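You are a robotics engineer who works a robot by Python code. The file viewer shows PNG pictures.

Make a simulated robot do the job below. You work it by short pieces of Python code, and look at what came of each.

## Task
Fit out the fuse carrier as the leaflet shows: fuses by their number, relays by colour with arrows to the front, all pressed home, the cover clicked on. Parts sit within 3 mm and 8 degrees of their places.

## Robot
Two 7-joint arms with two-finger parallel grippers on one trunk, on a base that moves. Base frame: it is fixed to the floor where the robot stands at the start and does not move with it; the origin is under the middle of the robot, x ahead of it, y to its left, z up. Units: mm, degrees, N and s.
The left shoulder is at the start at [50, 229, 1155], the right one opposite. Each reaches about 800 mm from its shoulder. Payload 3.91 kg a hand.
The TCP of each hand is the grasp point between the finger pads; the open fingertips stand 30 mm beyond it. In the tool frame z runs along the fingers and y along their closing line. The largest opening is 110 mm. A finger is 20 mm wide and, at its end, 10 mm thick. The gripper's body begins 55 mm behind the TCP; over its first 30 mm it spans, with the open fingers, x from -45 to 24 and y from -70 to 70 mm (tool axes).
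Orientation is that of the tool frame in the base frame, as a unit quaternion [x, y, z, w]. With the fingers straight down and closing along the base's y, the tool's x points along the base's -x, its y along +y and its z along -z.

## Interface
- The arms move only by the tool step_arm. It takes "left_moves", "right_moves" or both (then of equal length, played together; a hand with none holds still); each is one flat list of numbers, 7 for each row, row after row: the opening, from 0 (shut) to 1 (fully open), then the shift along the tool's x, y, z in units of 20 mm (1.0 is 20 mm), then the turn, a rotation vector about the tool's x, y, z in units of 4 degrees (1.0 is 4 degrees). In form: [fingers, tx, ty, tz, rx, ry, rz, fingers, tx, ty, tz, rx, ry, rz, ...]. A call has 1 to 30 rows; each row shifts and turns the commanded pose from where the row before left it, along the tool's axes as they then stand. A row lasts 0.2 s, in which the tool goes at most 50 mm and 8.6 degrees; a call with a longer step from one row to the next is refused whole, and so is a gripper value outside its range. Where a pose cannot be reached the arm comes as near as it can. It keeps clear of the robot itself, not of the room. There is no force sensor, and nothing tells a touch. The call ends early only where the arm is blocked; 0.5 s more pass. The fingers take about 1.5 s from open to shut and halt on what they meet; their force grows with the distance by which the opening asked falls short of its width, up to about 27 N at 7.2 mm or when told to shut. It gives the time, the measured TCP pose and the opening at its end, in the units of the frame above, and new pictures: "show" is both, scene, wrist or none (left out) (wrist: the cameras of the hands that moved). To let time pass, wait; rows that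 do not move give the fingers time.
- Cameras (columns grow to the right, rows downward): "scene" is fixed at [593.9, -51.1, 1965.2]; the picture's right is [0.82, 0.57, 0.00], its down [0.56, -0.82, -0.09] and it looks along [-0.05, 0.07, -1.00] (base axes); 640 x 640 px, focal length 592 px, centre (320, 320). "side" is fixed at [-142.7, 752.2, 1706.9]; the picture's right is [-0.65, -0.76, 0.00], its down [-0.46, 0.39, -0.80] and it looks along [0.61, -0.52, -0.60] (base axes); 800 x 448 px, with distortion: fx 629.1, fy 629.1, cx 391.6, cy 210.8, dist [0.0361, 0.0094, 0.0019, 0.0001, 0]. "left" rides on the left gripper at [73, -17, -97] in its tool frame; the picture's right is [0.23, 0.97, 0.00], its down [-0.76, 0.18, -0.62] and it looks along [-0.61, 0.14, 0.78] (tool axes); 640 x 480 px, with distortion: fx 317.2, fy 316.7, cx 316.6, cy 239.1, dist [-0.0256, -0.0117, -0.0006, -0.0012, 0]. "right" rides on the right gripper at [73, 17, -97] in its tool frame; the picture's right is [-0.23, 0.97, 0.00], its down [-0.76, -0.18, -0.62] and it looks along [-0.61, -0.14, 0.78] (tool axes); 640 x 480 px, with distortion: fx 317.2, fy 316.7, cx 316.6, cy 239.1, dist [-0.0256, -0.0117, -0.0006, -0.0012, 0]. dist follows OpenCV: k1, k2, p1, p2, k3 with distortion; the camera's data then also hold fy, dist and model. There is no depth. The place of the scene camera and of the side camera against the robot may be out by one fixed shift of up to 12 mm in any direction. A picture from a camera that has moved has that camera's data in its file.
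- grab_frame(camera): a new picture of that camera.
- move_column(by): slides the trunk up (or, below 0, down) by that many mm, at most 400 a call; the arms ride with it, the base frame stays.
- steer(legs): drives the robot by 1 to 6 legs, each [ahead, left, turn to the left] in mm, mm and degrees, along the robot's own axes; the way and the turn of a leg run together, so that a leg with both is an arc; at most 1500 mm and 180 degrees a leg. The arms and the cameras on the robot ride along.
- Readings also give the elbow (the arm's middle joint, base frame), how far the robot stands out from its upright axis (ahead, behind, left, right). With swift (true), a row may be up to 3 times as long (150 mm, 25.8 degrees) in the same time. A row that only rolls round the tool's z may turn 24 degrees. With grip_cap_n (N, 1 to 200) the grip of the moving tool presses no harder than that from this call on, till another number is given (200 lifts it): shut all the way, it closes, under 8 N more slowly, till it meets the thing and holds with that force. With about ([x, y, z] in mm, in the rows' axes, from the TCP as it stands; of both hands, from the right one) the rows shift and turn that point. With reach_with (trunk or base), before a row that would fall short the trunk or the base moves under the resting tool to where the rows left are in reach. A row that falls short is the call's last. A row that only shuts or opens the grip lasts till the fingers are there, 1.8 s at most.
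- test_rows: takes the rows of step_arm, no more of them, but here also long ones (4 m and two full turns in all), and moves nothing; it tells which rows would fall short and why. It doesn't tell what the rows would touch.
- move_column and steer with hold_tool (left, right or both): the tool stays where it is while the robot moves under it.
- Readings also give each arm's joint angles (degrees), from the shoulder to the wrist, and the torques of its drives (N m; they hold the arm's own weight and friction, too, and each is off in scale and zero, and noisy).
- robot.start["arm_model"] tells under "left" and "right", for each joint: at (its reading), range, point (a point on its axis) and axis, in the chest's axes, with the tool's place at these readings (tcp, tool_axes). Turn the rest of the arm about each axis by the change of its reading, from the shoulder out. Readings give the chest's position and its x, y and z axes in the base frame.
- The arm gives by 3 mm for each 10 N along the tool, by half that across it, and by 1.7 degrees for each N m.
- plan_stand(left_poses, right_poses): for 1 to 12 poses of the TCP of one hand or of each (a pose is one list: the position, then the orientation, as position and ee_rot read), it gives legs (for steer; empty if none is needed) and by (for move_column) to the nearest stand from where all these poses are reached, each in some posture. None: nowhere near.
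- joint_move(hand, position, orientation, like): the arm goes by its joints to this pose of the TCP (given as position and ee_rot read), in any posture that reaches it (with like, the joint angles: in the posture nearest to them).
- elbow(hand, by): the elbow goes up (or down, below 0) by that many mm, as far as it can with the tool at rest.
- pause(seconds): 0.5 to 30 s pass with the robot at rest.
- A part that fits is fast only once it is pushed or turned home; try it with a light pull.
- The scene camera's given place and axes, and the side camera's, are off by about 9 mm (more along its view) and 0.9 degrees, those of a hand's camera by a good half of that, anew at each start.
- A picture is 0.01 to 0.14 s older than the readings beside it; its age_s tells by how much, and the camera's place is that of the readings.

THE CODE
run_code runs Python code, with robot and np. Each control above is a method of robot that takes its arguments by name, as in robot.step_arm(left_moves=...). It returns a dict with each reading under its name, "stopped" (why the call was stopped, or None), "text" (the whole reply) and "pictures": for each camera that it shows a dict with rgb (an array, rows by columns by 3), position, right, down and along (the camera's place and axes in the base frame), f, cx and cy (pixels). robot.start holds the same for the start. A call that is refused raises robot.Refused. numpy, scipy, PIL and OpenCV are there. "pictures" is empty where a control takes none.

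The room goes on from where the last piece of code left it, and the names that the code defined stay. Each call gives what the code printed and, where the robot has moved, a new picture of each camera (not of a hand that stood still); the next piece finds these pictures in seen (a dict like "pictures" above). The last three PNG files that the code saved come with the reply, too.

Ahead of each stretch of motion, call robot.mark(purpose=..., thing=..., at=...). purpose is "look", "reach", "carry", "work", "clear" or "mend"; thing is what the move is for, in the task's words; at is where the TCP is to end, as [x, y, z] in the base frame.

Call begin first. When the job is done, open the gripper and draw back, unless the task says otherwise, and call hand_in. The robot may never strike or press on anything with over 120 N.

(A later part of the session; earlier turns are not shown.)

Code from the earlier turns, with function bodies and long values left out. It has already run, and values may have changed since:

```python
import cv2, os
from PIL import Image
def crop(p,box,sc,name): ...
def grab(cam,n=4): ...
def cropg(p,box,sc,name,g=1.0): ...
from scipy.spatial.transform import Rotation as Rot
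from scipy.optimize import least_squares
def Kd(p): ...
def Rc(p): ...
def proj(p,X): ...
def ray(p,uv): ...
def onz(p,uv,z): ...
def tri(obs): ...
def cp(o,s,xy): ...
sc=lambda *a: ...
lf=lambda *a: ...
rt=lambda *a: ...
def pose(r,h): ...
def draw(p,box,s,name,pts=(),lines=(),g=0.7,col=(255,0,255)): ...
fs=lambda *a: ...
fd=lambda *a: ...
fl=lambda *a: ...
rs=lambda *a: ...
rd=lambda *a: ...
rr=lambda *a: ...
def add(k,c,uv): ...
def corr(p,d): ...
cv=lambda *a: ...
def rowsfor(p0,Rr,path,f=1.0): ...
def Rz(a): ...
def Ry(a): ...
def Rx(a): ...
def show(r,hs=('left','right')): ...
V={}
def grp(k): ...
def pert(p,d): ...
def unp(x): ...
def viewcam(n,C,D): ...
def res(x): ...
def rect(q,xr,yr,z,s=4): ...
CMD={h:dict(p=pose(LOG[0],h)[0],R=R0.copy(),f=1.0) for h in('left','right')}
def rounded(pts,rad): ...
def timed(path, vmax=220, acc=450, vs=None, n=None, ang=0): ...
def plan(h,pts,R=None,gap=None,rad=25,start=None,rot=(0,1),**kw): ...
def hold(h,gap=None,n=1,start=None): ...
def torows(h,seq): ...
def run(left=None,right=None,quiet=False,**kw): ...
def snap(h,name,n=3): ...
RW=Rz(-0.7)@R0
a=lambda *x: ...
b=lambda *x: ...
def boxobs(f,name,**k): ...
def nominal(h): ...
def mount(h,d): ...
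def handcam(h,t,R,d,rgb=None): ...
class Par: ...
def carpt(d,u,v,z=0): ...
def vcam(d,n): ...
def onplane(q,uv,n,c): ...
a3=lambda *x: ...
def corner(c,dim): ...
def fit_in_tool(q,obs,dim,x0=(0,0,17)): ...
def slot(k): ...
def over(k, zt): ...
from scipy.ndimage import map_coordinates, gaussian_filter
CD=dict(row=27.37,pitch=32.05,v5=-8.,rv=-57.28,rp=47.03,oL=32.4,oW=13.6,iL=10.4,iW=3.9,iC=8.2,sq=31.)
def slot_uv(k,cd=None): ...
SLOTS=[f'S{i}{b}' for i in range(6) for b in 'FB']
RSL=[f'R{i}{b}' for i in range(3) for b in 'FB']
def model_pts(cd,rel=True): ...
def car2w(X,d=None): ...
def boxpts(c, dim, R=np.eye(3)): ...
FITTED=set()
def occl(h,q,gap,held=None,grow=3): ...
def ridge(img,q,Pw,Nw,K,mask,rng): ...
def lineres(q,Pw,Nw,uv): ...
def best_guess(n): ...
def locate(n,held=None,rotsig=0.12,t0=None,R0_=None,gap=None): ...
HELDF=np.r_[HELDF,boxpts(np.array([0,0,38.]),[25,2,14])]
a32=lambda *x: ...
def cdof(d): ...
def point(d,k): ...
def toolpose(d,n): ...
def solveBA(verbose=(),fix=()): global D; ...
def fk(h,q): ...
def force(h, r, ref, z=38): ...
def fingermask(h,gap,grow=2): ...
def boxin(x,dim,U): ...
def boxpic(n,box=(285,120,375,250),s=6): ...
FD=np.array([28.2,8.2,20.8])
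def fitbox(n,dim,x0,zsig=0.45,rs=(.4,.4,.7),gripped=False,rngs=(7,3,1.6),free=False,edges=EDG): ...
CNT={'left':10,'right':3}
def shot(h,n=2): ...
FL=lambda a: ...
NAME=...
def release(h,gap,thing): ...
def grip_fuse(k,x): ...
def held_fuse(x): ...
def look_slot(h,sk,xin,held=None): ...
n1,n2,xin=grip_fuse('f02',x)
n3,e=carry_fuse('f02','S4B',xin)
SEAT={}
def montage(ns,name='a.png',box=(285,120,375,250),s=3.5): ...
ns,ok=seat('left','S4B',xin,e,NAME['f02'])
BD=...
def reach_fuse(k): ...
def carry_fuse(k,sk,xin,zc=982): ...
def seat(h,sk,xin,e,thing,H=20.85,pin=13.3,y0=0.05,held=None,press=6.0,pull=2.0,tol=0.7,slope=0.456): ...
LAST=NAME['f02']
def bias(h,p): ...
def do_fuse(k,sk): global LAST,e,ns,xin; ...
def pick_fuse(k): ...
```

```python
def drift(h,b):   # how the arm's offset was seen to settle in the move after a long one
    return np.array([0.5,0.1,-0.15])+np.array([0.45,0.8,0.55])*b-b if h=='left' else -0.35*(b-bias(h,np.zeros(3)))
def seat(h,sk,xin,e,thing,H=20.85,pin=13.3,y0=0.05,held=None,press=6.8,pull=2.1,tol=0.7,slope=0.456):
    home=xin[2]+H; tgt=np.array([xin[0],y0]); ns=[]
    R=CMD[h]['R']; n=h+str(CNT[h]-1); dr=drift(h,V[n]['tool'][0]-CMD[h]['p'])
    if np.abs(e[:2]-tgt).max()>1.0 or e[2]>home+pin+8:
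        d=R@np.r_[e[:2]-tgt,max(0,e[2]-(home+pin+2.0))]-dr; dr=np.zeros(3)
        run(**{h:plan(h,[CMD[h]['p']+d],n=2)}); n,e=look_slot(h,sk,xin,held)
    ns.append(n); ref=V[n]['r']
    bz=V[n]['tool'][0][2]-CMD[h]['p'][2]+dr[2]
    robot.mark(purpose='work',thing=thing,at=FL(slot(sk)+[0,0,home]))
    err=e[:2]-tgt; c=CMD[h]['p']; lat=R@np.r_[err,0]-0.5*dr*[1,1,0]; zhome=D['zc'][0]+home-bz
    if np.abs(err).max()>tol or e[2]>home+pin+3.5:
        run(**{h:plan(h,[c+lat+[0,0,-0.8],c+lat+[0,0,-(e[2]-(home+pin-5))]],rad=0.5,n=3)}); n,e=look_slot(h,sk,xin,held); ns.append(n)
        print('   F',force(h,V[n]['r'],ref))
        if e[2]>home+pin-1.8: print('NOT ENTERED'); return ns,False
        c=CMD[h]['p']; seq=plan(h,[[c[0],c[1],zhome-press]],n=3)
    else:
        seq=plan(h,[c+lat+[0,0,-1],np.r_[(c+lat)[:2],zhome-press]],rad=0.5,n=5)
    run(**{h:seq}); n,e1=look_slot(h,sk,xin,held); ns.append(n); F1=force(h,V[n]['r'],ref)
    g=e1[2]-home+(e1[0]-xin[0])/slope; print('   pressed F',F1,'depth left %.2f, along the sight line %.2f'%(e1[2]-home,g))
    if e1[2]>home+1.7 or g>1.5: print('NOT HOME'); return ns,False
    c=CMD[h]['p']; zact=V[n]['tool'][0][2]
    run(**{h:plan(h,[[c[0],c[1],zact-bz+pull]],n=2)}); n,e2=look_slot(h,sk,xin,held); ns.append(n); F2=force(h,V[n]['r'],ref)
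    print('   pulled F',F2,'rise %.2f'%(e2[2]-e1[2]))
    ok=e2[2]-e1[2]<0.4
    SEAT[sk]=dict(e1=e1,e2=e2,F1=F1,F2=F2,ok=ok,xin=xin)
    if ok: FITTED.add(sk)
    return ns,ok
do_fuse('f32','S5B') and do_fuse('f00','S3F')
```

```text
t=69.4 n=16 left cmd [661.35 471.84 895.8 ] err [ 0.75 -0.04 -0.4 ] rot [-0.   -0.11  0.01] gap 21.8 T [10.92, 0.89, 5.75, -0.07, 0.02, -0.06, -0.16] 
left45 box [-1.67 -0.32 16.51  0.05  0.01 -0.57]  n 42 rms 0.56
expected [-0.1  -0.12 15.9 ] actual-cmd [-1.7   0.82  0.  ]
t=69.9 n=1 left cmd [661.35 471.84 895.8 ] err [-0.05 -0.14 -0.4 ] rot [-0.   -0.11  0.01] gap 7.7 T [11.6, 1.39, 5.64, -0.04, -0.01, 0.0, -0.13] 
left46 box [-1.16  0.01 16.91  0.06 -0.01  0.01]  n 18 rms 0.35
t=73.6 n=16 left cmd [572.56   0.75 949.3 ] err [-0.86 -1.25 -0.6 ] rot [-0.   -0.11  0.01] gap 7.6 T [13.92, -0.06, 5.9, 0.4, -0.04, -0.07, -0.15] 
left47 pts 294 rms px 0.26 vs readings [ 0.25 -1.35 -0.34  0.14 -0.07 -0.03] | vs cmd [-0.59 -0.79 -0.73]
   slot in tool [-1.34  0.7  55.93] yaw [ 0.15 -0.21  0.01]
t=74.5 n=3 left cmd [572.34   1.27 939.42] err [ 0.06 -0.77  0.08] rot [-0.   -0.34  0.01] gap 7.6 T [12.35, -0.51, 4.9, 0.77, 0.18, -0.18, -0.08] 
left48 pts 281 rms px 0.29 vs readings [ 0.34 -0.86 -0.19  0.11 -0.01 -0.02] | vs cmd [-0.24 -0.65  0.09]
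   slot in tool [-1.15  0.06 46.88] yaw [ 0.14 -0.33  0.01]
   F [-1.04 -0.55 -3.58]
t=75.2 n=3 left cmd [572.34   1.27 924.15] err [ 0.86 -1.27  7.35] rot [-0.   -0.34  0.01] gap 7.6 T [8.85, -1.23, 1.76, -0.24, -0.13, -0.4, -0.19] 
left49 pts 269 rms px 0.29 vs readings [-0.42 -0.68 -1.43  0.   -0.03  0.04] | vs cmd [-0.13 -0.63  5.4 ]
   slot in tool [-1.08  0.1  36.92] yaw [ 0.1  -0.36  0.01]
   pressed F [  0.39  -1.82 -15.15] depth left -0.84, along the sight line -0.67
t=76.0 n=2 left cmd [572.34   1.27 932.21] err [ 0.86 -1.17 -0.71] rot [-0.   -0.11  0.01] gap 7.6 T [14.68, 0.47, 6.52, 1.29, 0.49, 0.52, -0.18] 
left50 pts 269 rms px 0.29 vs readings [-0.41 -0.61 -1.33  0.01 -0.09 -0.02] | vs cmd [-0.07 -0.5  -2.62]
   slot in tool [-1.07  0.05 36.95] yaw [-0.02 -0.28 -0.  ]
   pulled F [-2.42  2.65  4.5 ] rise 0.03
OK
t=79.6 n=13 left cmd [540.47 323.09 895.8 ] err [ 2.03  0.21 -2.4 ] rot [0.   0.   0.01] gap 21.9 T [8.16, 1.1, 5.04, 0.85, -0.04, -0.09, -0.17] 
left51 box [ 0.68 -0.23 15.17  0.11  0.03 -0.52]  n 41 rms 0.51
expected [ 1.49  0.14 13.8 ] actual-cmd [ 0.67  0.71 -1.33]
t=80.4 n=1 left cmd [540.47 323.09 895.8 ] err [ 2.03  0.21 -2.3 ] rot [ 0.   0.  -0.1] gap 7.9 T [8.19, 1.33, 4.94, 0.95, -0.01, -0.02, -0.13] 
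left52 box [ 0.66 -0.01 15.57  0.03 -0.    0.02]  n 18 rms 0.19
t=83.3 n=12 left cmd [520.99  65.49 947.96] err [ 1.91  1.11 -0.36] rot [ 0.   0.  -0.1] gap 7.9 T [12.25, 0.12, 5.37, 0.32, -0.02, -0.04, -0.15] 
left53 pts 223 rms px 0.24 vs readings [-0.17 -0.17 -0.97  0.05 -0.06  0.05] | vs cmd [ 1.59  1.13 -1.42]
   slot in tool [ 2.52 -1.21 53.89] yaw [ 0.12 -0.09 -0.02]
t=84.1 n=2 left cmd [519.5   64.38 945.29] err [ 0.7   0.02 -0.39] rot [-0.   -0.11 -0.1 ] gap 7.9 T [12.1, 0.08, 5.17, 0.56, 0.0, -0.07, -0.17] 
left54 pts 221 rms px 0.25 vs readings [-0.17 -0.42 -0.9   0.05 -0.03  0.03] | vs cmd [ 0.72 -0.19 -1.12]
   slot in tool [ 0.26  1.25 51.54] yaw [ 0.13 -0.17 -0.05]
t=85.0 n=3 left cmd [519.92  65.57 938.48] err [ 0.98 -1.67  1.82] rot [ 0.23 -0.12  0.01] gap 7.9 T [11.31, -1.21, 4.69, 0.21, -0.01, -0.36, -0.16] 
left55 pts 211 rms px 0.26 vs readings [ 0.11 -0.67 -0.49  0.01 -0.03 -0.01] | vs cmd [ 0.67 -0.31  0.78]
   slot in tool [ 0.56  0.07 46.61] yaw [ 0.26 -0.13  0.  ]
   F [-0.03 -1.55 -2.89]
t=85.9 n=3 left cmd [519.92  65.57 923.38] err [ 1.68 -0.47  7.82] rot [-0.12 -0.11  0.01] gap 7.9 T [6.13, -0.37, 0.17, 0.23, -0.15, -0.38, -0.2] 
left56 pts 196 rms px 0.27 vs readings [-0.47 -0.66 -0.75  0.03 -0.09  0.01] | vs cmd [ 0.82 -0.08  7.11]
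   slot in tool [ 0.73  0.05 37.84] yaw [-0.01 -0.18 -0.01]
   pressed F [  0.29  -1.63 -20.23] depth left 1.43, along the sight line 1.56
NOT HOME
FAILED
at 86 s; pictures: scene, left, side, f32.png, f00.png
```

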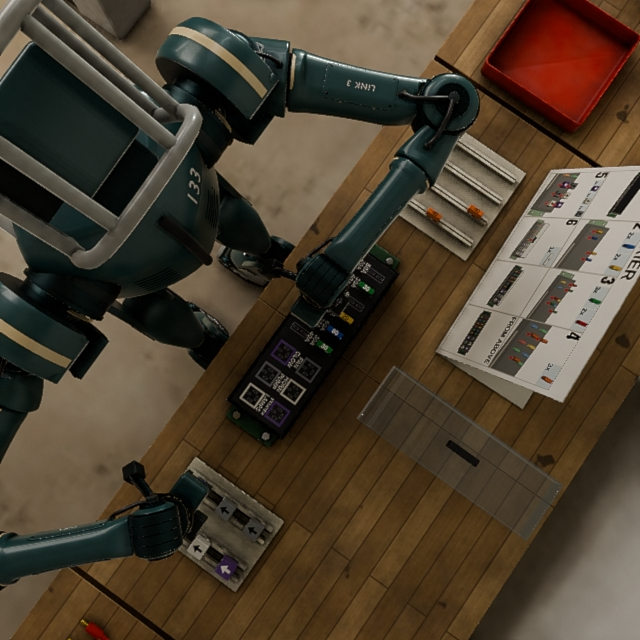

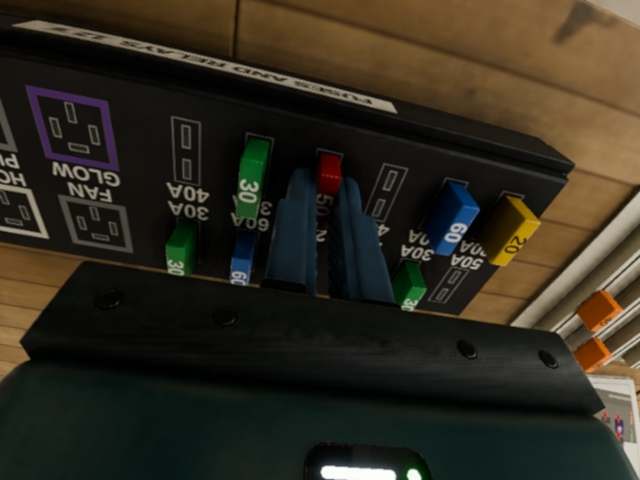

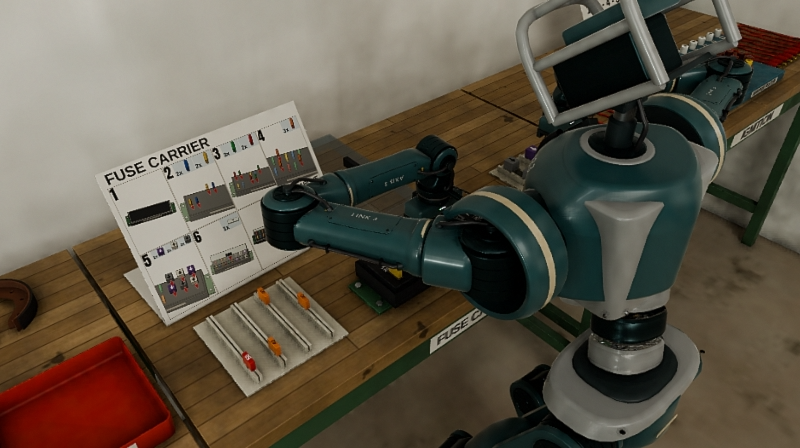

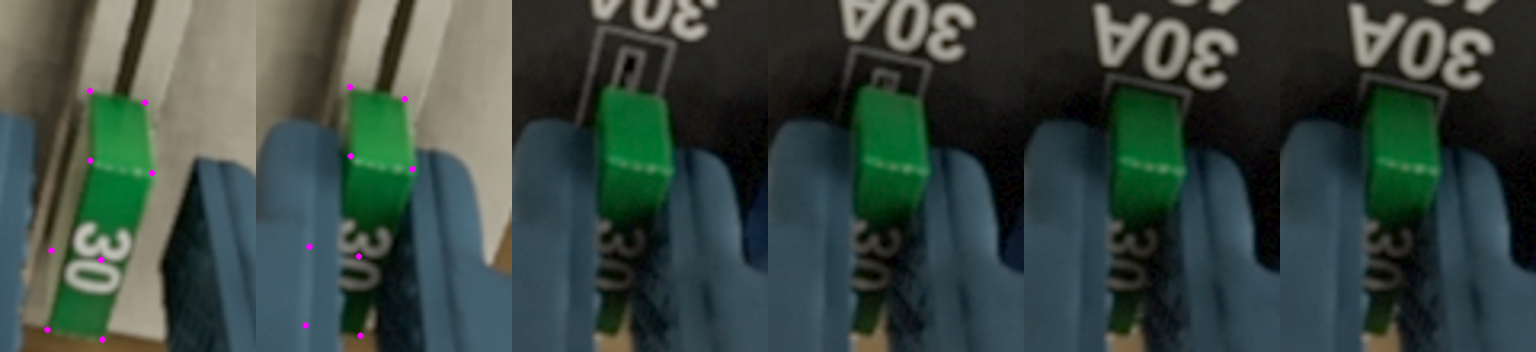

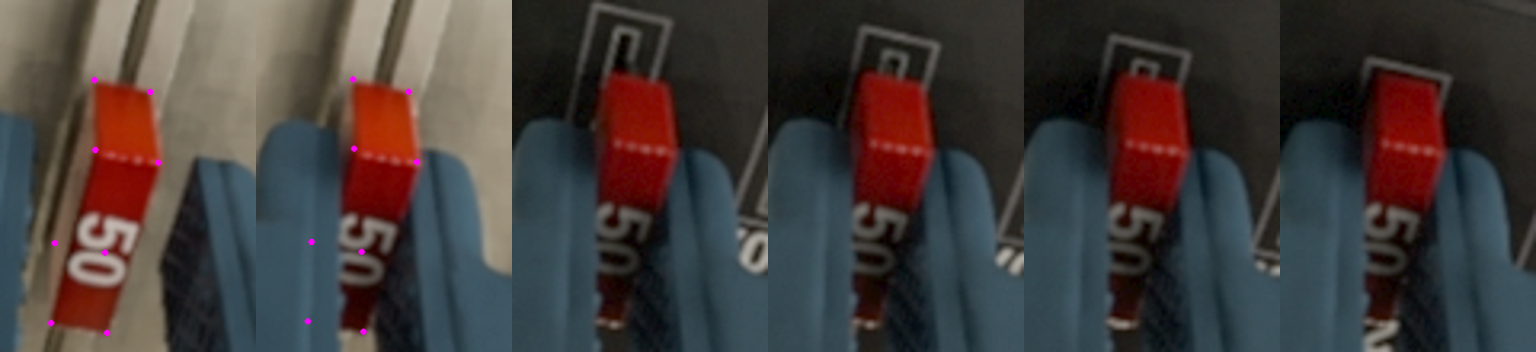

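```python
montage(['left52','left53','left56','left43'],box=(305,140,350,200),s=9)
for n in('left52','left53','left55'): fitbox(n,FD,np.array([0.7,0,17.0]),gripped=True,rngs=(3,1.6),zsig=.1)
```

```text
left52 box [ 0.07  0.19 17.    0.03 -0.01 -0.01]  n 18 rms 0.17
left53 box [ 1.25  0.22 17.    0.06 -0.03 -0.19]  n 19 rms 0.62
left55 box [ 1.2   0.24 17.    0.05 -0.02 -0.18]  n 19 rms 0.47
at 86 s; pictures: a.png
```

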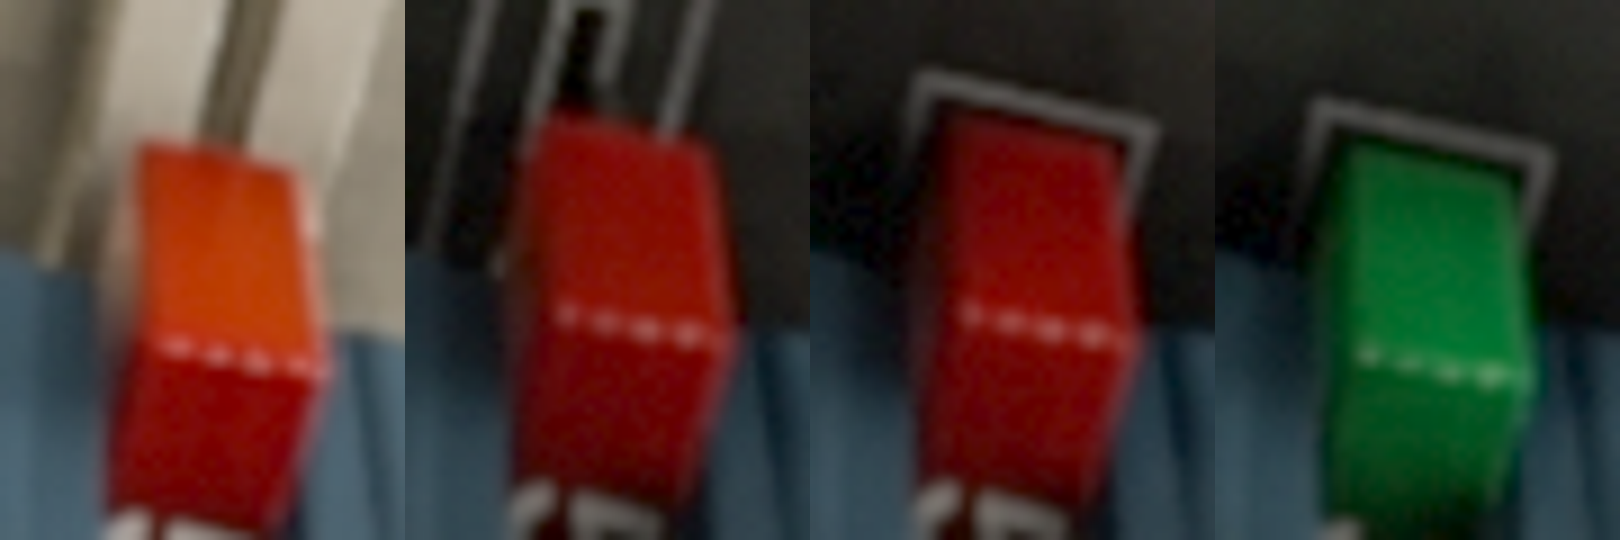

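```python
n='left56'; e1=V[n]['tool'][1].T@(slot('S3F')-V[n]['tool'][0]); bz=-1.1; c=CMD['left']['p']
run(left=plan('left',[[c[0],c[1],V[n]['tool'][0][2]-bz+2.1]],n=2)); n,e2=look_slot('left','S3F',xin); F2=force('left',V[n]['r'],V['left54']['r']); print(F2,'rise',e2[2]-e1[2])
if e2[2]-e1[2]<0.4: FITTED.add('S3F'); SEAT['S3F']=dict(e1=e1,e2=e2,F2=F2,ok=True)
for a_,b_ in((4,5),(12,13),(20,21),(26,27),(32,33),(39,40),(46,47),(52,53)):
    xa=fitbox(f'left{a_}',FD,np.array([0,0,17.0]),gripped=True,rngs=(4,2.5,1.6),zsig=.1); xb=fitbox(f'left{b_}',FD,xa[:3],gripped=True,rngs=(4,2.5,1.6),zsig=.1); print('    diff',xb[0]-xa[0])
```

```text
t=86.6 n=2 left cmd [519.92  65.57 933.69] err [ 1.78 -0.67 -2.29] rot [ 0.11 -0.    0.01] gap 7.9 T [13.23, -1.5, 6.24, 1.52, 0.24, -0.2, -0.09] 
left57 pts 195 rms px 0.28 vs readings [-0.25 -0.47 -0.83  0.02 -0.   -0.02] | vs cmd [ 0.93 -0.23 -3.1 ]
   slot in tool [ 0.74  0.08 37.95] yaw [ 0.18 -0.03  0.01]
[-1.52 -0.78  4.71] rise 0.1061267098006411
left4 box [-0.18  0.15 17.    0.14 -0.05 -0.11]  n 18 rms 0.51
left5 box [-0.03  0.35 16.99  0.01 -0.01 -0.12]  n 18 rms 0.23
    diff 0.14992732245104104
left12 box [ 0.03 -0.16 17.    0.09 -0.02  0.01]  n 18 rms 0.37
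left13 box [ 0.15  0.26 17.   -0.03  0.   -0.16]  n 18 rms 0.48
    diff 0.11943238147847131
left20 box [ 0.78  0.16 17.   -0.01 -0.   -0.12]  n 18 rms 0.32
left21 box [ 0.96  0.1  16.99  0.01 -0.01 -0.11]  n 18 rms 0.22
    diff 0.1777703569021707
left26 box [-0.21  0.29 17.   -0.03  0.   -0.06]  n 18 rms 0.22
left27 box [-0.04  0.1  16.99  0.06 -0.02 -0.14]  n 18 rms 0.51
    diff 0.16430274631108602
left32 box [-1.35  0.02 17.    0.07 -0.03  0.01]  n 18 rms 0.45
left33 box [-1.46  0.55 17.    0.04 -0.02 -0.19]  n 18 rms 0.43
    diff -0.11406148617237766
left39 box [-0.81 -0.01 17.    0.1  -0.03  0.02]  n 18 rms 0.37
left40 box [-0.61  0.35 17.    0.04 -0.02 -0.16]  n 19 rms 0.41
    diff 0.19142157427921502
left46 box [-1.18  0.03 17.    0.07 -0.02  0.02]  n 18 rms 0.36
left47 box [-0.97  0.19 16.99  0.03 -0.02 -0.27]  n 18 rms 0.73
    diff 0.21022301223582796
left52 box [ 0.05  0.2  17.    0.03 -0.01 -0.  ]  n 18 rms 0.20
left53 box [ 1.24  0.32 17.    0.02 -0.01 -0.12]  n 18 rms 0.37
    diff 1.193983415924485
at 87 s; pictures: scene, side
```

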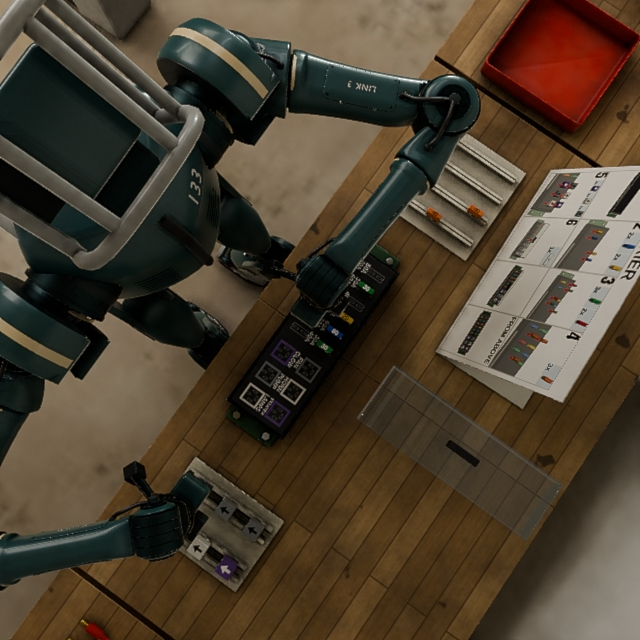

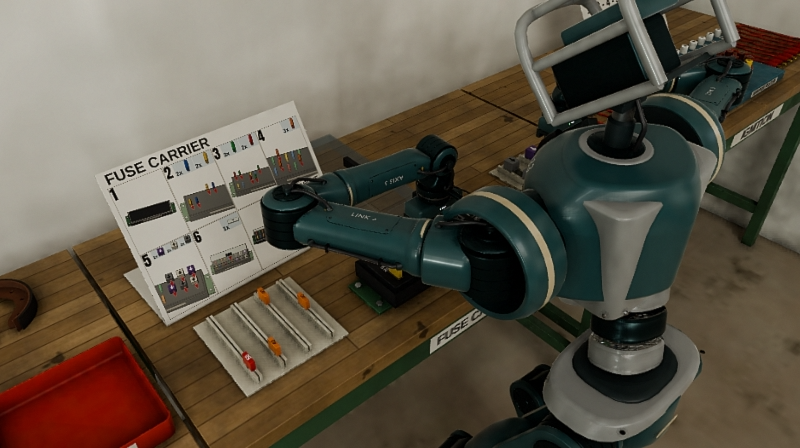

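```python
def carry_fuse(k,sk,xin,zc=982):
    h='left'; c=CMD[h]['p']; home=xin[2]+20.85
    hv=slot(sk)-RW@np.array([xin[0],0.05,0])+[0,0,home+13.3+5.5]-bias(h,slot(sk))
    robot.mark(purpose='carry',thing=NAME[k],at=FL(slot(sk)+[0,0,home]))
    r=run(left=plan(h,[[c[0],c[1],zc],[hv[0],hv[1],zc],hv],rad=[(56,50),(40,16)],vs=((16,80),(8,40))))
    n,e=look_slot(h,sk,xin)
    xb=fitbox(n,FD,xin[:3].copy(),gripped=True,rngs=(4,2.5,1.6),zsig=.1); dx=xb[0]-xin[0]-0.15
    if abs(dx)>0.45: print('SLIPPED',dx); xin[2]+=dx/0.6; xin[0]+=dx*0.2
    return n,e
do_fuse('f30','S0B')
```

```text
t=90.6 n=15 left cmd [542.   473.22 895.8 ] err [ 1.6   2.38 -1.1 ] rot [ 0.11 -0.    0.01] gap 21.7 T [6.44, 2.12, 5.65, 0.3, -0.04, -0.02, -0.12] 
left58 box [ 0.83 -2.15 16.29  0.11  0.01 -0.34]  n 44 rms 0.57
expected [ 1.31 -2.48 15.51] actual-cmd [ 0.85  2.58 -0.2 ]
t=91.3 n=1 left cmd [542.   473.22 895.8 ] err [ 1.3   0.28 -1.3 ] rot [-0.12 -0.11 -0.1 ] gap 7.8 T [6.6, 3.55, 5.47, -1.03, -0.52, 0.09, -0.18] 
left59 box [ 0.74 -0.1  16.69  0.11 -0.03 -0.01]  n 18 rms 0.24
t=94.3 n=13 left cmd [576.41 160.98 949.58] err [-0.31  1.12 -0.38] rot [ 0.23 -0.12  0.01] gap 7.7 T [11.58, -0.94, 5.22, 0.05, -0.09, -0.1, -0.08] 
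left60 pts 70 rms px 0.24 vs readings [-0.23 -0.3   0.24 -0.02  0.02  0.03] | vs cmd [-0.17  1.24  0.49]
   slot in tool [ 0.84 -1.37 57.43] yaw [ 0.18 -0.08  0.02]
left60 box [ 0.92  0.45 16.69  0.02 -0.   -0.1 ]  n 19 rms 0.33
t=95.0 n=2 left cmd [575.7  159.71 945.37] err [ 0.7  -0.31  0.13] rot [ 0.23 -0.12  0.01] gap 7.7 T [12.07, -0.49, 5.21, 0.01, -0.07, -0.08, -0.1] 
left61 pts 65 rms px 0.26 vs readings [-0.43  0.08  0.5  -0.03  0.02  0.01] | vs cmd [ 0.01  0.04 -0.08]
   slot in tool [ 0.3   1.14 52.66] yaw [ 0.17 -0.06 -0.01]
t=95.9 n=3 left cmd [576.15 160.79 938.56] err [ 2.65 -0.69  1.74] rot [ 0.11 -0.12  0.01] gap 7.7 T [11.07, 0.65, 4.58, 0.09, -0.06, 0.07, -0.19] 
left62 pts 65 rms px 0.28 vs readings [-1.52  0.74 -0.75 -0.04  0.01 -0.  ] | vs cmd [0.22 0.32 0.61]
   slot in tool [ 0.99 -0.17 46.53] yaw [ 0.11 -0.12 -0.03]
   F [-0.26  0.88 -2.09]
t=96.7 n=3 left cmd [576.15 160.79 923.46] err [ 0.15 -1.29  7.54] rot [ 0.23 -0.23  0.01] gap 7.7 T [7.04, -0.61, 1.39, -0.58, -0.27, -0.28, -0.15] 
left63 pts 64 rms px 0.26 vs readings [-0.55  0.69 -0.55 -0.04  0.05 -0.02] | vs cmd [-0.14  0.32  6.37]
   slot in tool [ 0.68 -0.19 37.19] yaw [ 0.18 -0.23  0.01]
   pressed F [  1.1   -0.67 -15.15] depth left -0.36, along the sight line -0.49
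t=97.4 n=2 left cmd [576.15 160.79 932.01] err [ 0.25 -1.29 -0.91] rot [ 0.23 -0.12  0.01] gap 7.7 T [14.55, 0.83, 6.98, 1.06, 0.19, 0.29, -0.13] 
left64 pts 64 rms px 0.28 vs readings [-0.29  1.07 -0.47 -0.04  0.05 -0.02] | vs cmd [ 0.03  0.36 -2.12]
   slot in tool [ 0.7  -0.22 37.24] yaw [ 0.15  0.   -0.02]
   pulled F [-1.81  1.52  8.62] rise 0.06
OK
at 97 s; pictures: scene, left, side, f30.png
```

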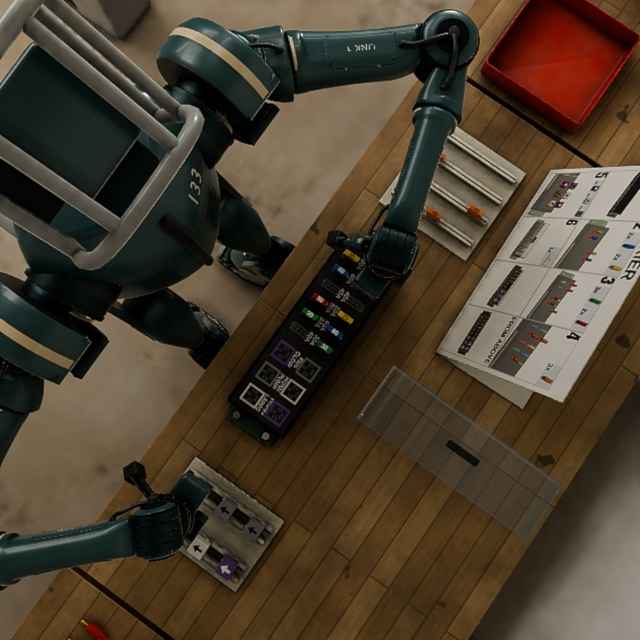

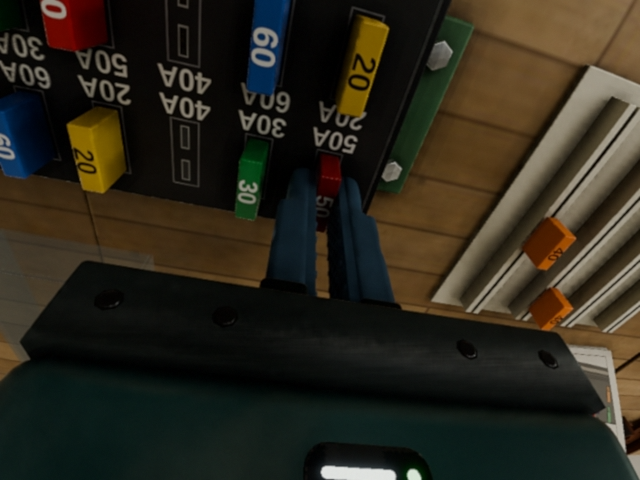

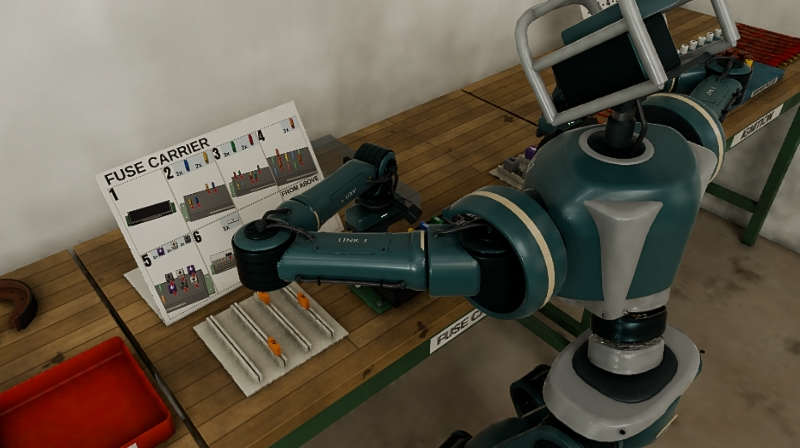

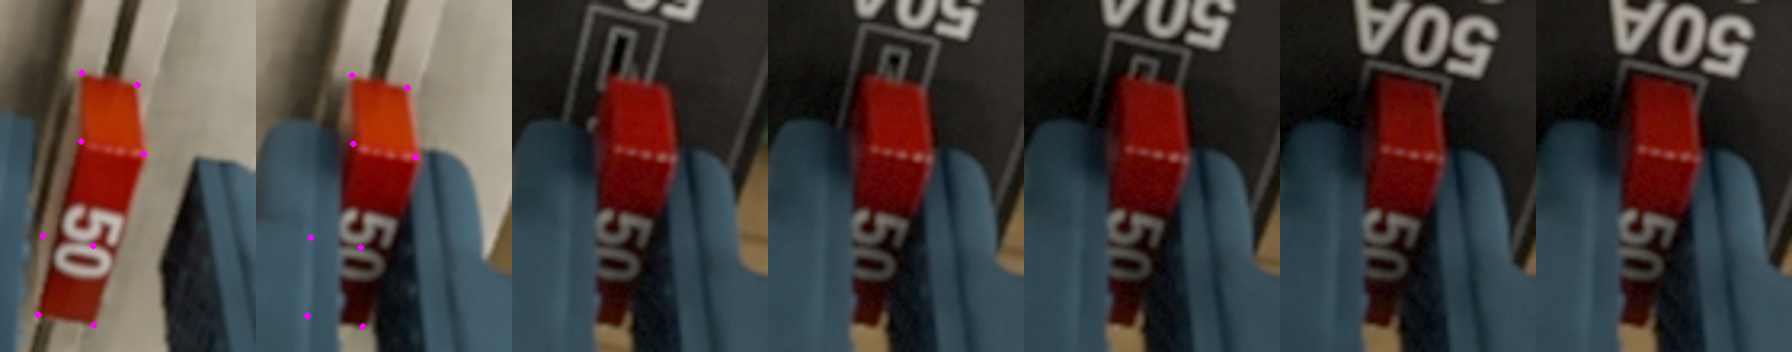

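```python
def rectc(q,uc,vc,du,dv,s=4,mask=None):
    us=uc+np.arange(-du,du+.01,1/s); vs=vc+np.arange(-dv,dv+.01,1/s); UU,VV=np.meshgrid(us,vs,indexing='ij')
    X=car2w(np.c_[UU.ravel(),VV.ravel(),np.zeros(UU.size)]); uv=proj(q,X).astype(np.float32); c=(X-q['position'])@Rc(q)
    mx,my=uv[:,0].reshape(UU.shape),uv[:,1].reshape(UU.shape)
    im=cv2.remap(q['rgb'].astype(np.float32).mean(2),mx,my,cv2.INTER_LINEAR)
    ok=(mx>2)&(mx<637)&(my>2)&(my<477)&((c[:,2]>30)&(np.hypot(c[:,0],c[:,1])<1.25*c[:,2])).reshape(UU.shape)
    if mask is not None: ok&=cv2.remap(mask,mx,my,cv2.INTER_NEAREST)==0
    return im,ok
LAB={k:(slot_uv(k)*[0,1,0]+[5.1 if k[2]=='B' else -5.1,0,0]) for k in SLOTS+RSL}
def labdim(k): return (4.6,11.5) if k[0]=='S' else (4.6,17)
TPL={}
_F=set(FITTED)
for n,fit in(('left13',{'S1F'}),('left14',{'S1F'}),('left16',{'S1F'}),('left5',set()),('left27',{'S1F','S4B','S0F'}),('left47',{'S1F','S4B','S0F','S3B','S1B','S4F'}),('left40',{'S1F','S4B','S0F','S3B','S1B'}),('right1',set())):
    FITTED.clear(); FITTED.update(fit); v=V[n]; h=v['cam']; m=occl(h,v['q'],v['r'][h+'_finger_gap'],HELDF if h=='left' else None,grow=1)
    for k,c in LAB.items():
        if k in TPL: continue
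        im,ok=rectc(v['q'],c[0],c[1],*labdim(k),mask=m)
        if ok.all(): TPL[k]=im; print(k,n,end='; ')
FITTED.clear(); FITTED.update(_F)
def labels(q,mask):
    out=[]
    for k,T in TPL.items():
        c=LAB[k]; du,dv=labdim(k); im,ok=rectc(q,c[0],c[1],du+2,dv+2,mask=mask); w=ok[8:-8,8:-8][:T.shape[0],:T.shape[1]]
        w=cv2.erode(w.astype(np.uint8),np.ones((5,5),np.uint8))
        if w.mean()<0.55: continue
        sc=cv2.matchTemplate(im,T,cv2.TM_CCOEFF_NORMED,mask=w.astype(np.float32)); sc=np.nan_to_num(sc,nan=0,posinf=0,neginf=0)
        i,j=np.unravel_index(np.argmax(sc),sc.shape)
        if sc[i,j]<0.8 or not(0<i<sc.shape[0]-1 and 0<j<sc.shape[1]-1): continue
        di=0.5*(sc[i-1,j]-sc[i+1,j])/(sc[i-1,j]-2*sc[i,j]+sc[i+1,j]); dj=0.5*(sc[i,j-1]-sc[i,j+1])/(sc[i,j-1]-2*sc[i,j]+sc[i,j+1])
        out.append((car2w(c)[0],proj(q,car2w(c+[(i+di-8)/4,(j+dj-8)/4,0]))[0]))
    return np.array([o[0] for o in out]).reshape(-1,3),np.array([o[1] for o in out]).reshape(-1,2)
def locate(n,held=None,rotsig=0.12,gap=None,extra=None):
    v=V[n]; h=v['cam']; img=gaussian_filter(v['p']['rgb'].astype(float).max(2),0.5)
    t,R=best_guess(n); gap=v['r'][h+'_finger_gap'] if gap is None else gap
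    P,N,K=model_pts(CD); Pw=car2w(P); Nw=N@Rz(D['car'][2]).T
    cam=lambda x:handcam(h,t+x[:3],Rot.from_rotvec(np.radians(x[3:])).as_matrix()@R,D[h],v['p']['rgb'])
    x=np.array([0,0,-0.6,0,0,0.]); q=cam(x); mask=occl(h,q,gap,held); hp=img-gaussian_filter(img,3)
    uv=proj(q,Pw); ok=(uv[:,0]>12)&(uv[:,0]<628)&(uv[:,1]>12)&(uv[:,1]<468)&((Pw-q['position'])@q['along']>40); ok[ok]=mask[uv[ok,1].astype(int),uv[ok,0].astype(int)]==0
    if ok.sum()>40: x[:2]=max((np.clip(map_coordinates(hp,proj(q,Pw[ok]-[dx,dy,0])[:,::-1].T,order=1),-10,15).mean(),dx,dy) for dx in np.arange(-2,2.1,.5) for dy in np.arange(-2,2.1,.5))[1:]
    for rng in(1.5,1.0,0.7):
        q=cam(x); idx,uv=ridge(img,q,Pw,Nw,K,occl(h,q,gap,held),rng); LX,Lu=labels(q,occl(h,q,gap,held,grow=1))
        f=lambda x:np.r_[lineres(cam(x),Pw[idx],Nw[idx],uv)/0.5 if len(idx) else [],(proj(cam(x),LX)-Lu).ravel()/0.2 if len(LX) else [],x[3:]/rotsig,x[:3]/2.]
        s=least_squares(f,x,loss='soft_l1'); x=s.x
    v['lines']=(idx,uv); v['tool']=(t+x[:3],Rot.from_rotvec(np.radians(x[3:])).as_matrix()@R); v['q']=cam(x)
    print(n,'pts',len(idx),'labels',len(LX),'rms %.2f'%(np.sqrt(np.mean(s.fun[:-6]**2))),'vs readings',x[:3],'| vs cmd',t+x[:3]-v['cmd']['p'])
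    assert len(idx)+10*len(LX)>40
    return v['tool']
for n,sk in(('left64','S0B'),('left61','S0B')):
    t,R=locate(n,held_fuse(xin)); print(R.T@(slot(sk)-t))
```

```text
S0B left13; S1B left13; S2F left13; S2B left13; S3F left13; S3B left13; S4F left13; S4B left13; S5F left13; S5B left13; R0F left13; R0B left13; R1F left13; R1B left13; S1F right1; R2F right1; R2B right1; left64 pts 63 labels 9 rms 0.98 vs readings [-0.19  0.84 -0.9 ] | vs cmd [ 0.14  0.13 -2.56]
[ 0.86 -0.01 36.81]
left61 pts 63 labels 9 rms 0.93 vs readings [-0.33 -0.1   0.15] | vs cmd [ 0.11 -0.14 -0.43]
[ 0.44  1.28 52.31]
at 97 s; pictures: none, as the robot has not moved
```

```python
do_fuse('f12','S2B') and do_fuse('f01','S2F')
```

```text
t=100.7 n=11 left cmd [660.76 371.08 895.8 ] err [ 2.24  0.12 -0.1 ] rot [ 0.23 -0.12  0.01] gap 21.8 T [11.72, 0.65, 5.84, 0.79, -0.1, -0.06, -0.08] 
left65 box [ 1.94  0.14 15.4  -0.21  0.03  1.28]  n 46 rms 0.45
expected [ 1.47 -0.24 16.12] actual-cmd [ 1.94  0.29 -1.1 ]
t=101.4 n=1 left cmd [660.76 371.08 895.8 ] err [ 2.04 -0.28 -0.1 ] rot [ 0.23 -0.12  0.01] gap 7.6 T [12.09, 0.95, 5.86, 0.39, 0.0, 0.01, -0.13] 
left66 box [ 1.92 -0.06 15.8   0.19 -0.06 -0.03]  n 18 rms 0.48
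t=104.2 n=12 left cmd [576.82  96.86 948.69] err [0.38 0.24 0.91] rot [ 0.23 -0.12  0.01] gap 7.6 T [12.74, -0.78, 5.4, 0.23, -0.05, -0.06, -0.09] 
left67 pts 77 labels 12 rms 0.93 vs readings [ 0.13  0.33 -0.5 ] | vs cmd [-0.21  1.76 -0.21]
   slot in tool [ 1.95 -1.93 55.83] yaw [ 0.22 -0.06  0.03]
left67 box [ 2.15  0.15 15.8   0.02 -0.02 -0.12]  n 19 rms 0.23
t=104.9 n=2 left cmd [576.15  95.14 944.86] err [ 0.55  0.16 -0.76] rot [0.12 0.11 0.01] gap 7.6 T [13.0, -0.55, 5.49, 0.16, -0.08, -0.08, -0.11] 
left68 pts 77 labels 12 rms 0.94 vs readings [-0.27  0.27 -0.61] | vs cmd [ 0.1   0.6  -1.31]
   slot in tool [ 1.53  1.02 50.92] yaw [0.17 0.04 0.04]
t=105.9 n=3 left cmd [576.55  96.11 938.89] err [-0.55  1.09  0.61] rot [0.12 0.11 0.01] gap 7.6 T [11.99, -0.35, 4.68, 0.02, -0.4, -0.29, -0.09] 
left69 pts 74 labels 11 rms 0.96 vs readings [ 0.2  -0.52 -0.42] | vs cmd [-0.2   0.53  0.28]
   slot in tool [ 1.62  0.11 46.53] yaw [ 0.22  0.05 -0.  ]
   F [ 1.36 -0.66 -3.94]
t=106.8 n=3 left cmd [576.55  96.11 923.79] err [0.65 0.69 7.01] rot [ 0.23 -0.    0.01] gap 7.6 T [8.76, -1.39, 1.99, -0.36, -0.63, -0.88, -0.05] 
left70 pts 71 labels 11 rms 1.02 vs readings [-0.98 -0.77 -0.57] | vs cmd [-0.31  0.39  6.2 ]
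   slot in tool [ 1.6   0.18 37.35] yaw [ 0.38 -0.08  0.01]
   pressed F [  2.62  -3.18 -15.1 ] depth left 0.71, along the sight line 0.00
t=107.5 n=2 left cmd [576.55  96.11 933.4 ] err [ 0.75  0.69 -2.5 ] rot [0.23 0.23 0.01] gap 7.6 T [15.41, -1.48, 7.56, -0.22, -0.31, -0.61, -0.15] 
left71 pts 71 labels 11 rms 1.02 vs readings [-0.61 -0.71 -0.96] | vs cmd [-0.16  0.39 -3.39]
   slot in tool [ 1.62  0.17 37.38] yaw [0.39 0.12 0.01]
   pulled F [ 1.49 -2.2   5.31] rise 0.02
OK
t=110.8 n=11 left cmd [600.17 322.17 895.8 ] err [ 1.73  0.63 -1.2 ] rot [-0.11  0.    0.01] gap 21.8 T [10.14, -0.01, 5.47, 0.34, -0.1, -0.07, -0.16] 
left72 box [ 1.25  0.3  16.35  0.06 -0.08  0.55]  n 46 rms 0.51
expected [ 0.82 -0.38 15.61] actual-cmd [ 1.22  0.19 -0.14]
t=111.5 n=1 left cmd [600.17 322.17 895.8 ] err [ 1.83  0.73 -1.3 ] rot [-0.11  0.    0.01] gap 7.9 T [10.48, 0.99, 5.58, 0.64, 0.0, -0.02, -0.13] 
left73 box [ 1.16  0.25 16.75  0.15 -0.05 -0.09]  n 19 rms 0.47
t=114.2 n=11 left cmd [521.88  97.54 949.64] err [-0.98  0.56 -0.44] rot [-0.11  0.    0.01] gap 7.9 T [11.85, 0.11, 4.91, 0.53, -0.09, -0.1, -0.09] 
left74 pts 101 labels 7 rms 0.42 vs readings [ 0.22 -1.02 -0.64] | vs cmd [-0.2  -0.11 -1.34]
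   slot in tool [ 1.33  0.13 55.66] yaw [ 0.03 -0.17  0.02]
left74 box [ 1.31  0.29 16.75  0.03 -0.02 -0.1 ]  n 19 rms 0.28
t=115.1 n=3 left cmd [521.41  97.55 939.88] err [-0.81 -0.25  0.62] rot [-0.   -0.11  0.01] gap 7.9 T [10.55, -0.05, 4.33, 0.73, -0.02, -0.27, -0.08] 
left75 pts 86 labels 7 rms 0.42 vs readings [ 0.32 -0.85 -0.37] | vs cmd [-0.26 -0.08 -0.26]
   slot in tool [ 0.81  0.06 46.98] yaw [ 0.08 -0.22 -0.  ]
   F [-0.42 -0.79 -3.15]
t=116.0 n=3 left cmd [521.41  97.55 924.32] err [-0.91 -0.65  7.08] rot [ 0.11 -0.23  0.01] gap 7.9 T [7.25, -1.43, 1.32, 0.79, 0.15, -0.66, -0.08] 
left76 pts 77 labels 6 rms 0.46 vs readings [-0.05  0.04 -0.94] | vs cmd [-0.27 -0.16  5.86]
   slot in tool [ 0.82  0.09 37.54] yaw [ 0.17 -0.31  0.  ]
   pressed F [ -1.34  -2.7  -14.82] depth left -0.06, along the sight line -0.80
t=116.7 n=2 left cmd [521.41  97.55 933.17] err [-0.71 -0.45 -1.77] rot [0.   0.   0.01] gap 7.9 T [13.75, 0.29, 7.19, 1.21, 0.24, 0.09, -0.16] 
left77 pts 77 labels 6 rms 0.45 vs readings [ 0.37 -0.16 -1.16] | vs cmd [-0.11 -0.02 -2.97]
   slot in tool [ 0.85  0.04 37.56] yaw [ 0.02 -0.09 -0.01]
   pulled F [-1.44  0.87  9.37] rise 0.02
OK
at 117 s; pictures: scene, left, side, f12.png, f01.png
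```

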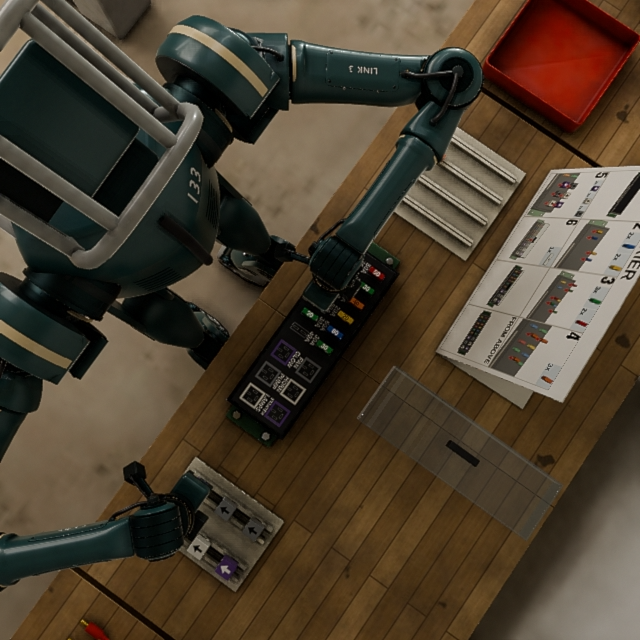

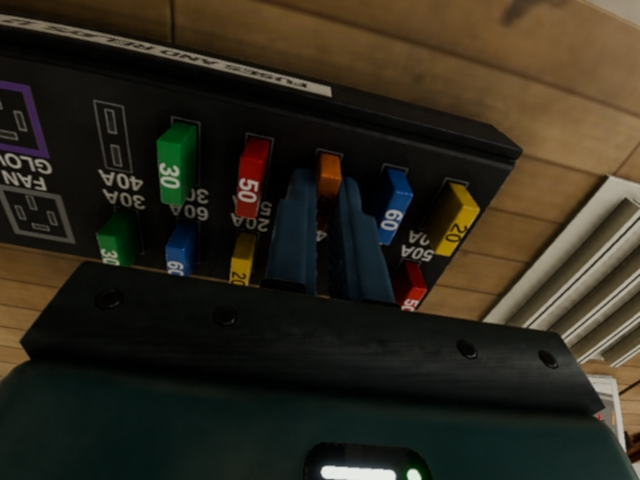

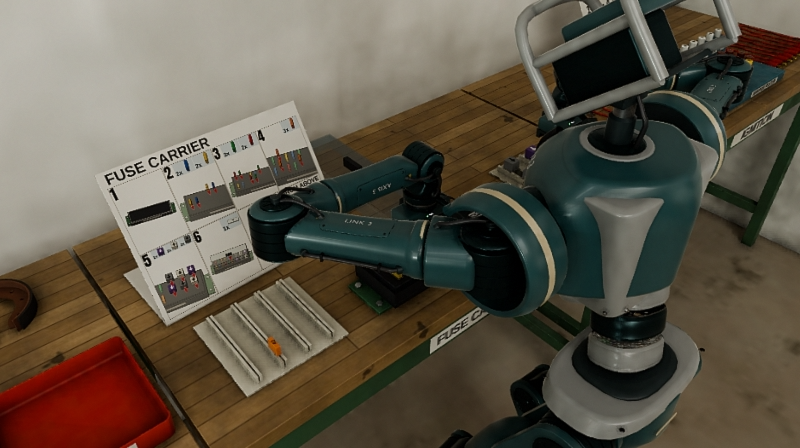

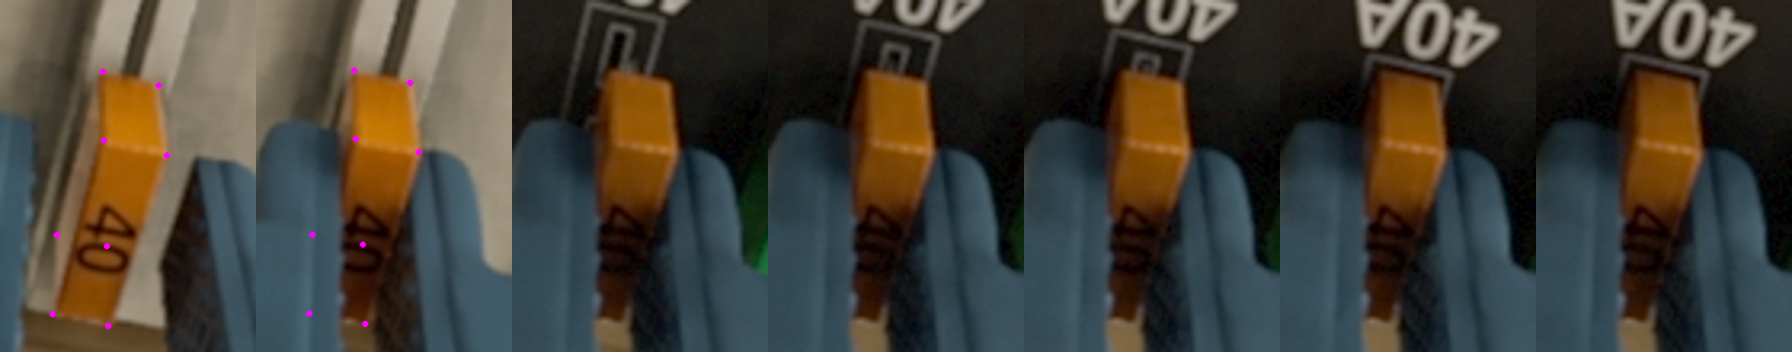

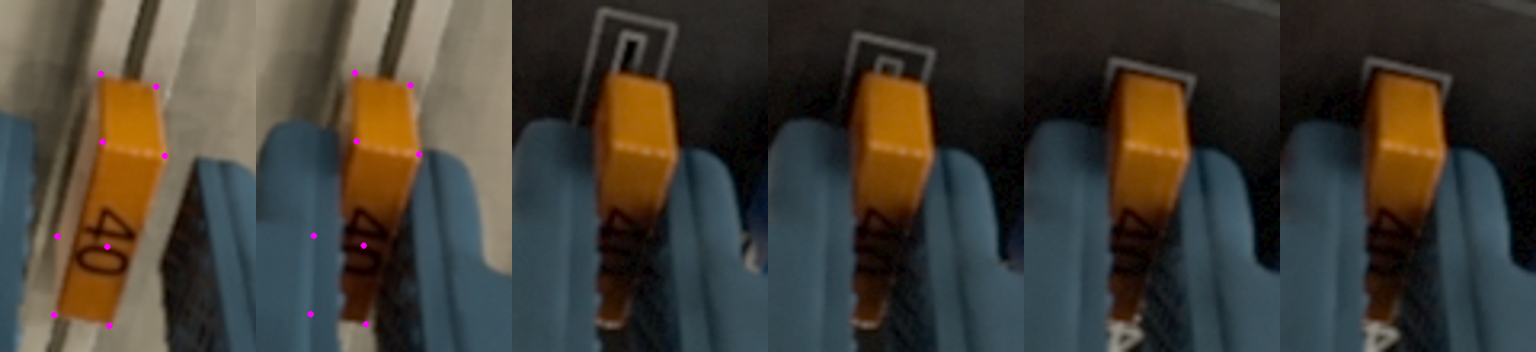

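```python
do_fuse('f20','S5F')
v=V[ns[-1]]
im=rect(v['q'],(490,600),(-170,10),D['zc'][0],8); Image.fromarray((255*(im/255.)**.6).astype(np.uint8)).save('b.png')
```

```text
t=120.6 n=13 left cmd [541.45 423.02 895.8 ] err [-0.35 -0.62 -1.5 ] rot [0.   0.   0.01] gap 21.8 T [7.39, 2.48, 5.55, 0.72, 0.0, 0.04, -0.12] 
left78 box [-0.24  0.71 15.94 -0.11 -0.02  0.87]  n 46 rms 0.48
expected [-0.31  0.38 15.8 ] actual-cmd [-0.24 -0.2  -0.56]
t=121.1 n=1 left cmd [541.45 423.02 895.8 ] err [-0.25 -0.42 -1.3 ] rot [ 0.11 -0.    0.01] gap 8.1 T [6.84, 1.85, 5.29, 0.72, 0.1, -0.03, -0.12] 
left79 box [-0.27  0.21 16.34  0.07 -0.03 -0.02]  n 18 rms 0.32
t=124.6 n=15 left cmd [519.27   1.4  949.23] err [0.13 0.5  0.67] rot [0.   0.   0.01] gap 8.0 T [13.34, 0.2, 5.61, 0.43, -0.01, -0.03, -0.08] 
left80 pts 160 labels 10 rms 1.26 vs readings [-0.32 -0.51 -0.45] | vs cmd [0.45 0.57 0.18]
   slot in tool [ 0.48 -0.48 56.77] yaw [-0.05 -0.11 -0.06]
left80 box [-0.15  0.04 16.34  0.03 -0.02 -0.25]  n 18 rms 0.63
t=125.5 n=3 left cmd [518.39   0.89 937.95] err [-0.19  0.31  2.05] rot [ 0.11 -0.12  0.01] gap 8.0 T [11.57, -1.42, 4.8, 0.81, 0.05, -0.41, -0.07] 
left81 pts 150 labels 9 rms 1.45 vs readings [-0.22 -0.21 -0.34] | vs cmd [0.09 0.49 1.32]
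   slot in tool [-0.69 -0.05 46.64] yaw [ 0.16 -0.22  0.01]
   F [-0.97 -1.95 -4.48]
t=126.3 n=3 left cmd [518.39   0.89 923.08] err [ 0.51 -0.19  8.12] rot [ 0.23 -0.12  0.01] gap 8.0 T [6.27, -2.95, 1.02, 0.0, -0.12, -1.3, -0.12] 
left82 pts 143 labels 8 rms 1.47 vs readings [-0.43 -0.1  -1.29] | vs cmd [0.11 0.27 6.69]
   slot in tool [-0.67  0.09 37.14] yaw [ 0.32 -0.26  0.  ]
   pressed F [ -0.92  -6.2  -21.77] depth left -0.05, along the sight line -0.93
t=127.0 n=2 left cmd [518.39   0.89 931.93] err [ 0.61  0.01 -0.73] rot [ 0.11 -0.12  0.01] gap 8.0 T [13.22, -0.8, 6.25, 1.43, 0.41, -0.39, -0.1] 
left83 pts 144 labels 8 rms 1.49 vs readings [-0.22  0.08 -1.22] | vs cmd [ 0.17  0.4  -2.15]
   slot in tool [-0.66  0.06 37.14] yaw [ 0.17 -0.19  0.01]
   pulled F [-2.3  -1.26  1.84] rise -0.00
OK
at 127 s; pictures: scene, left, side, f20.png, b.png
```

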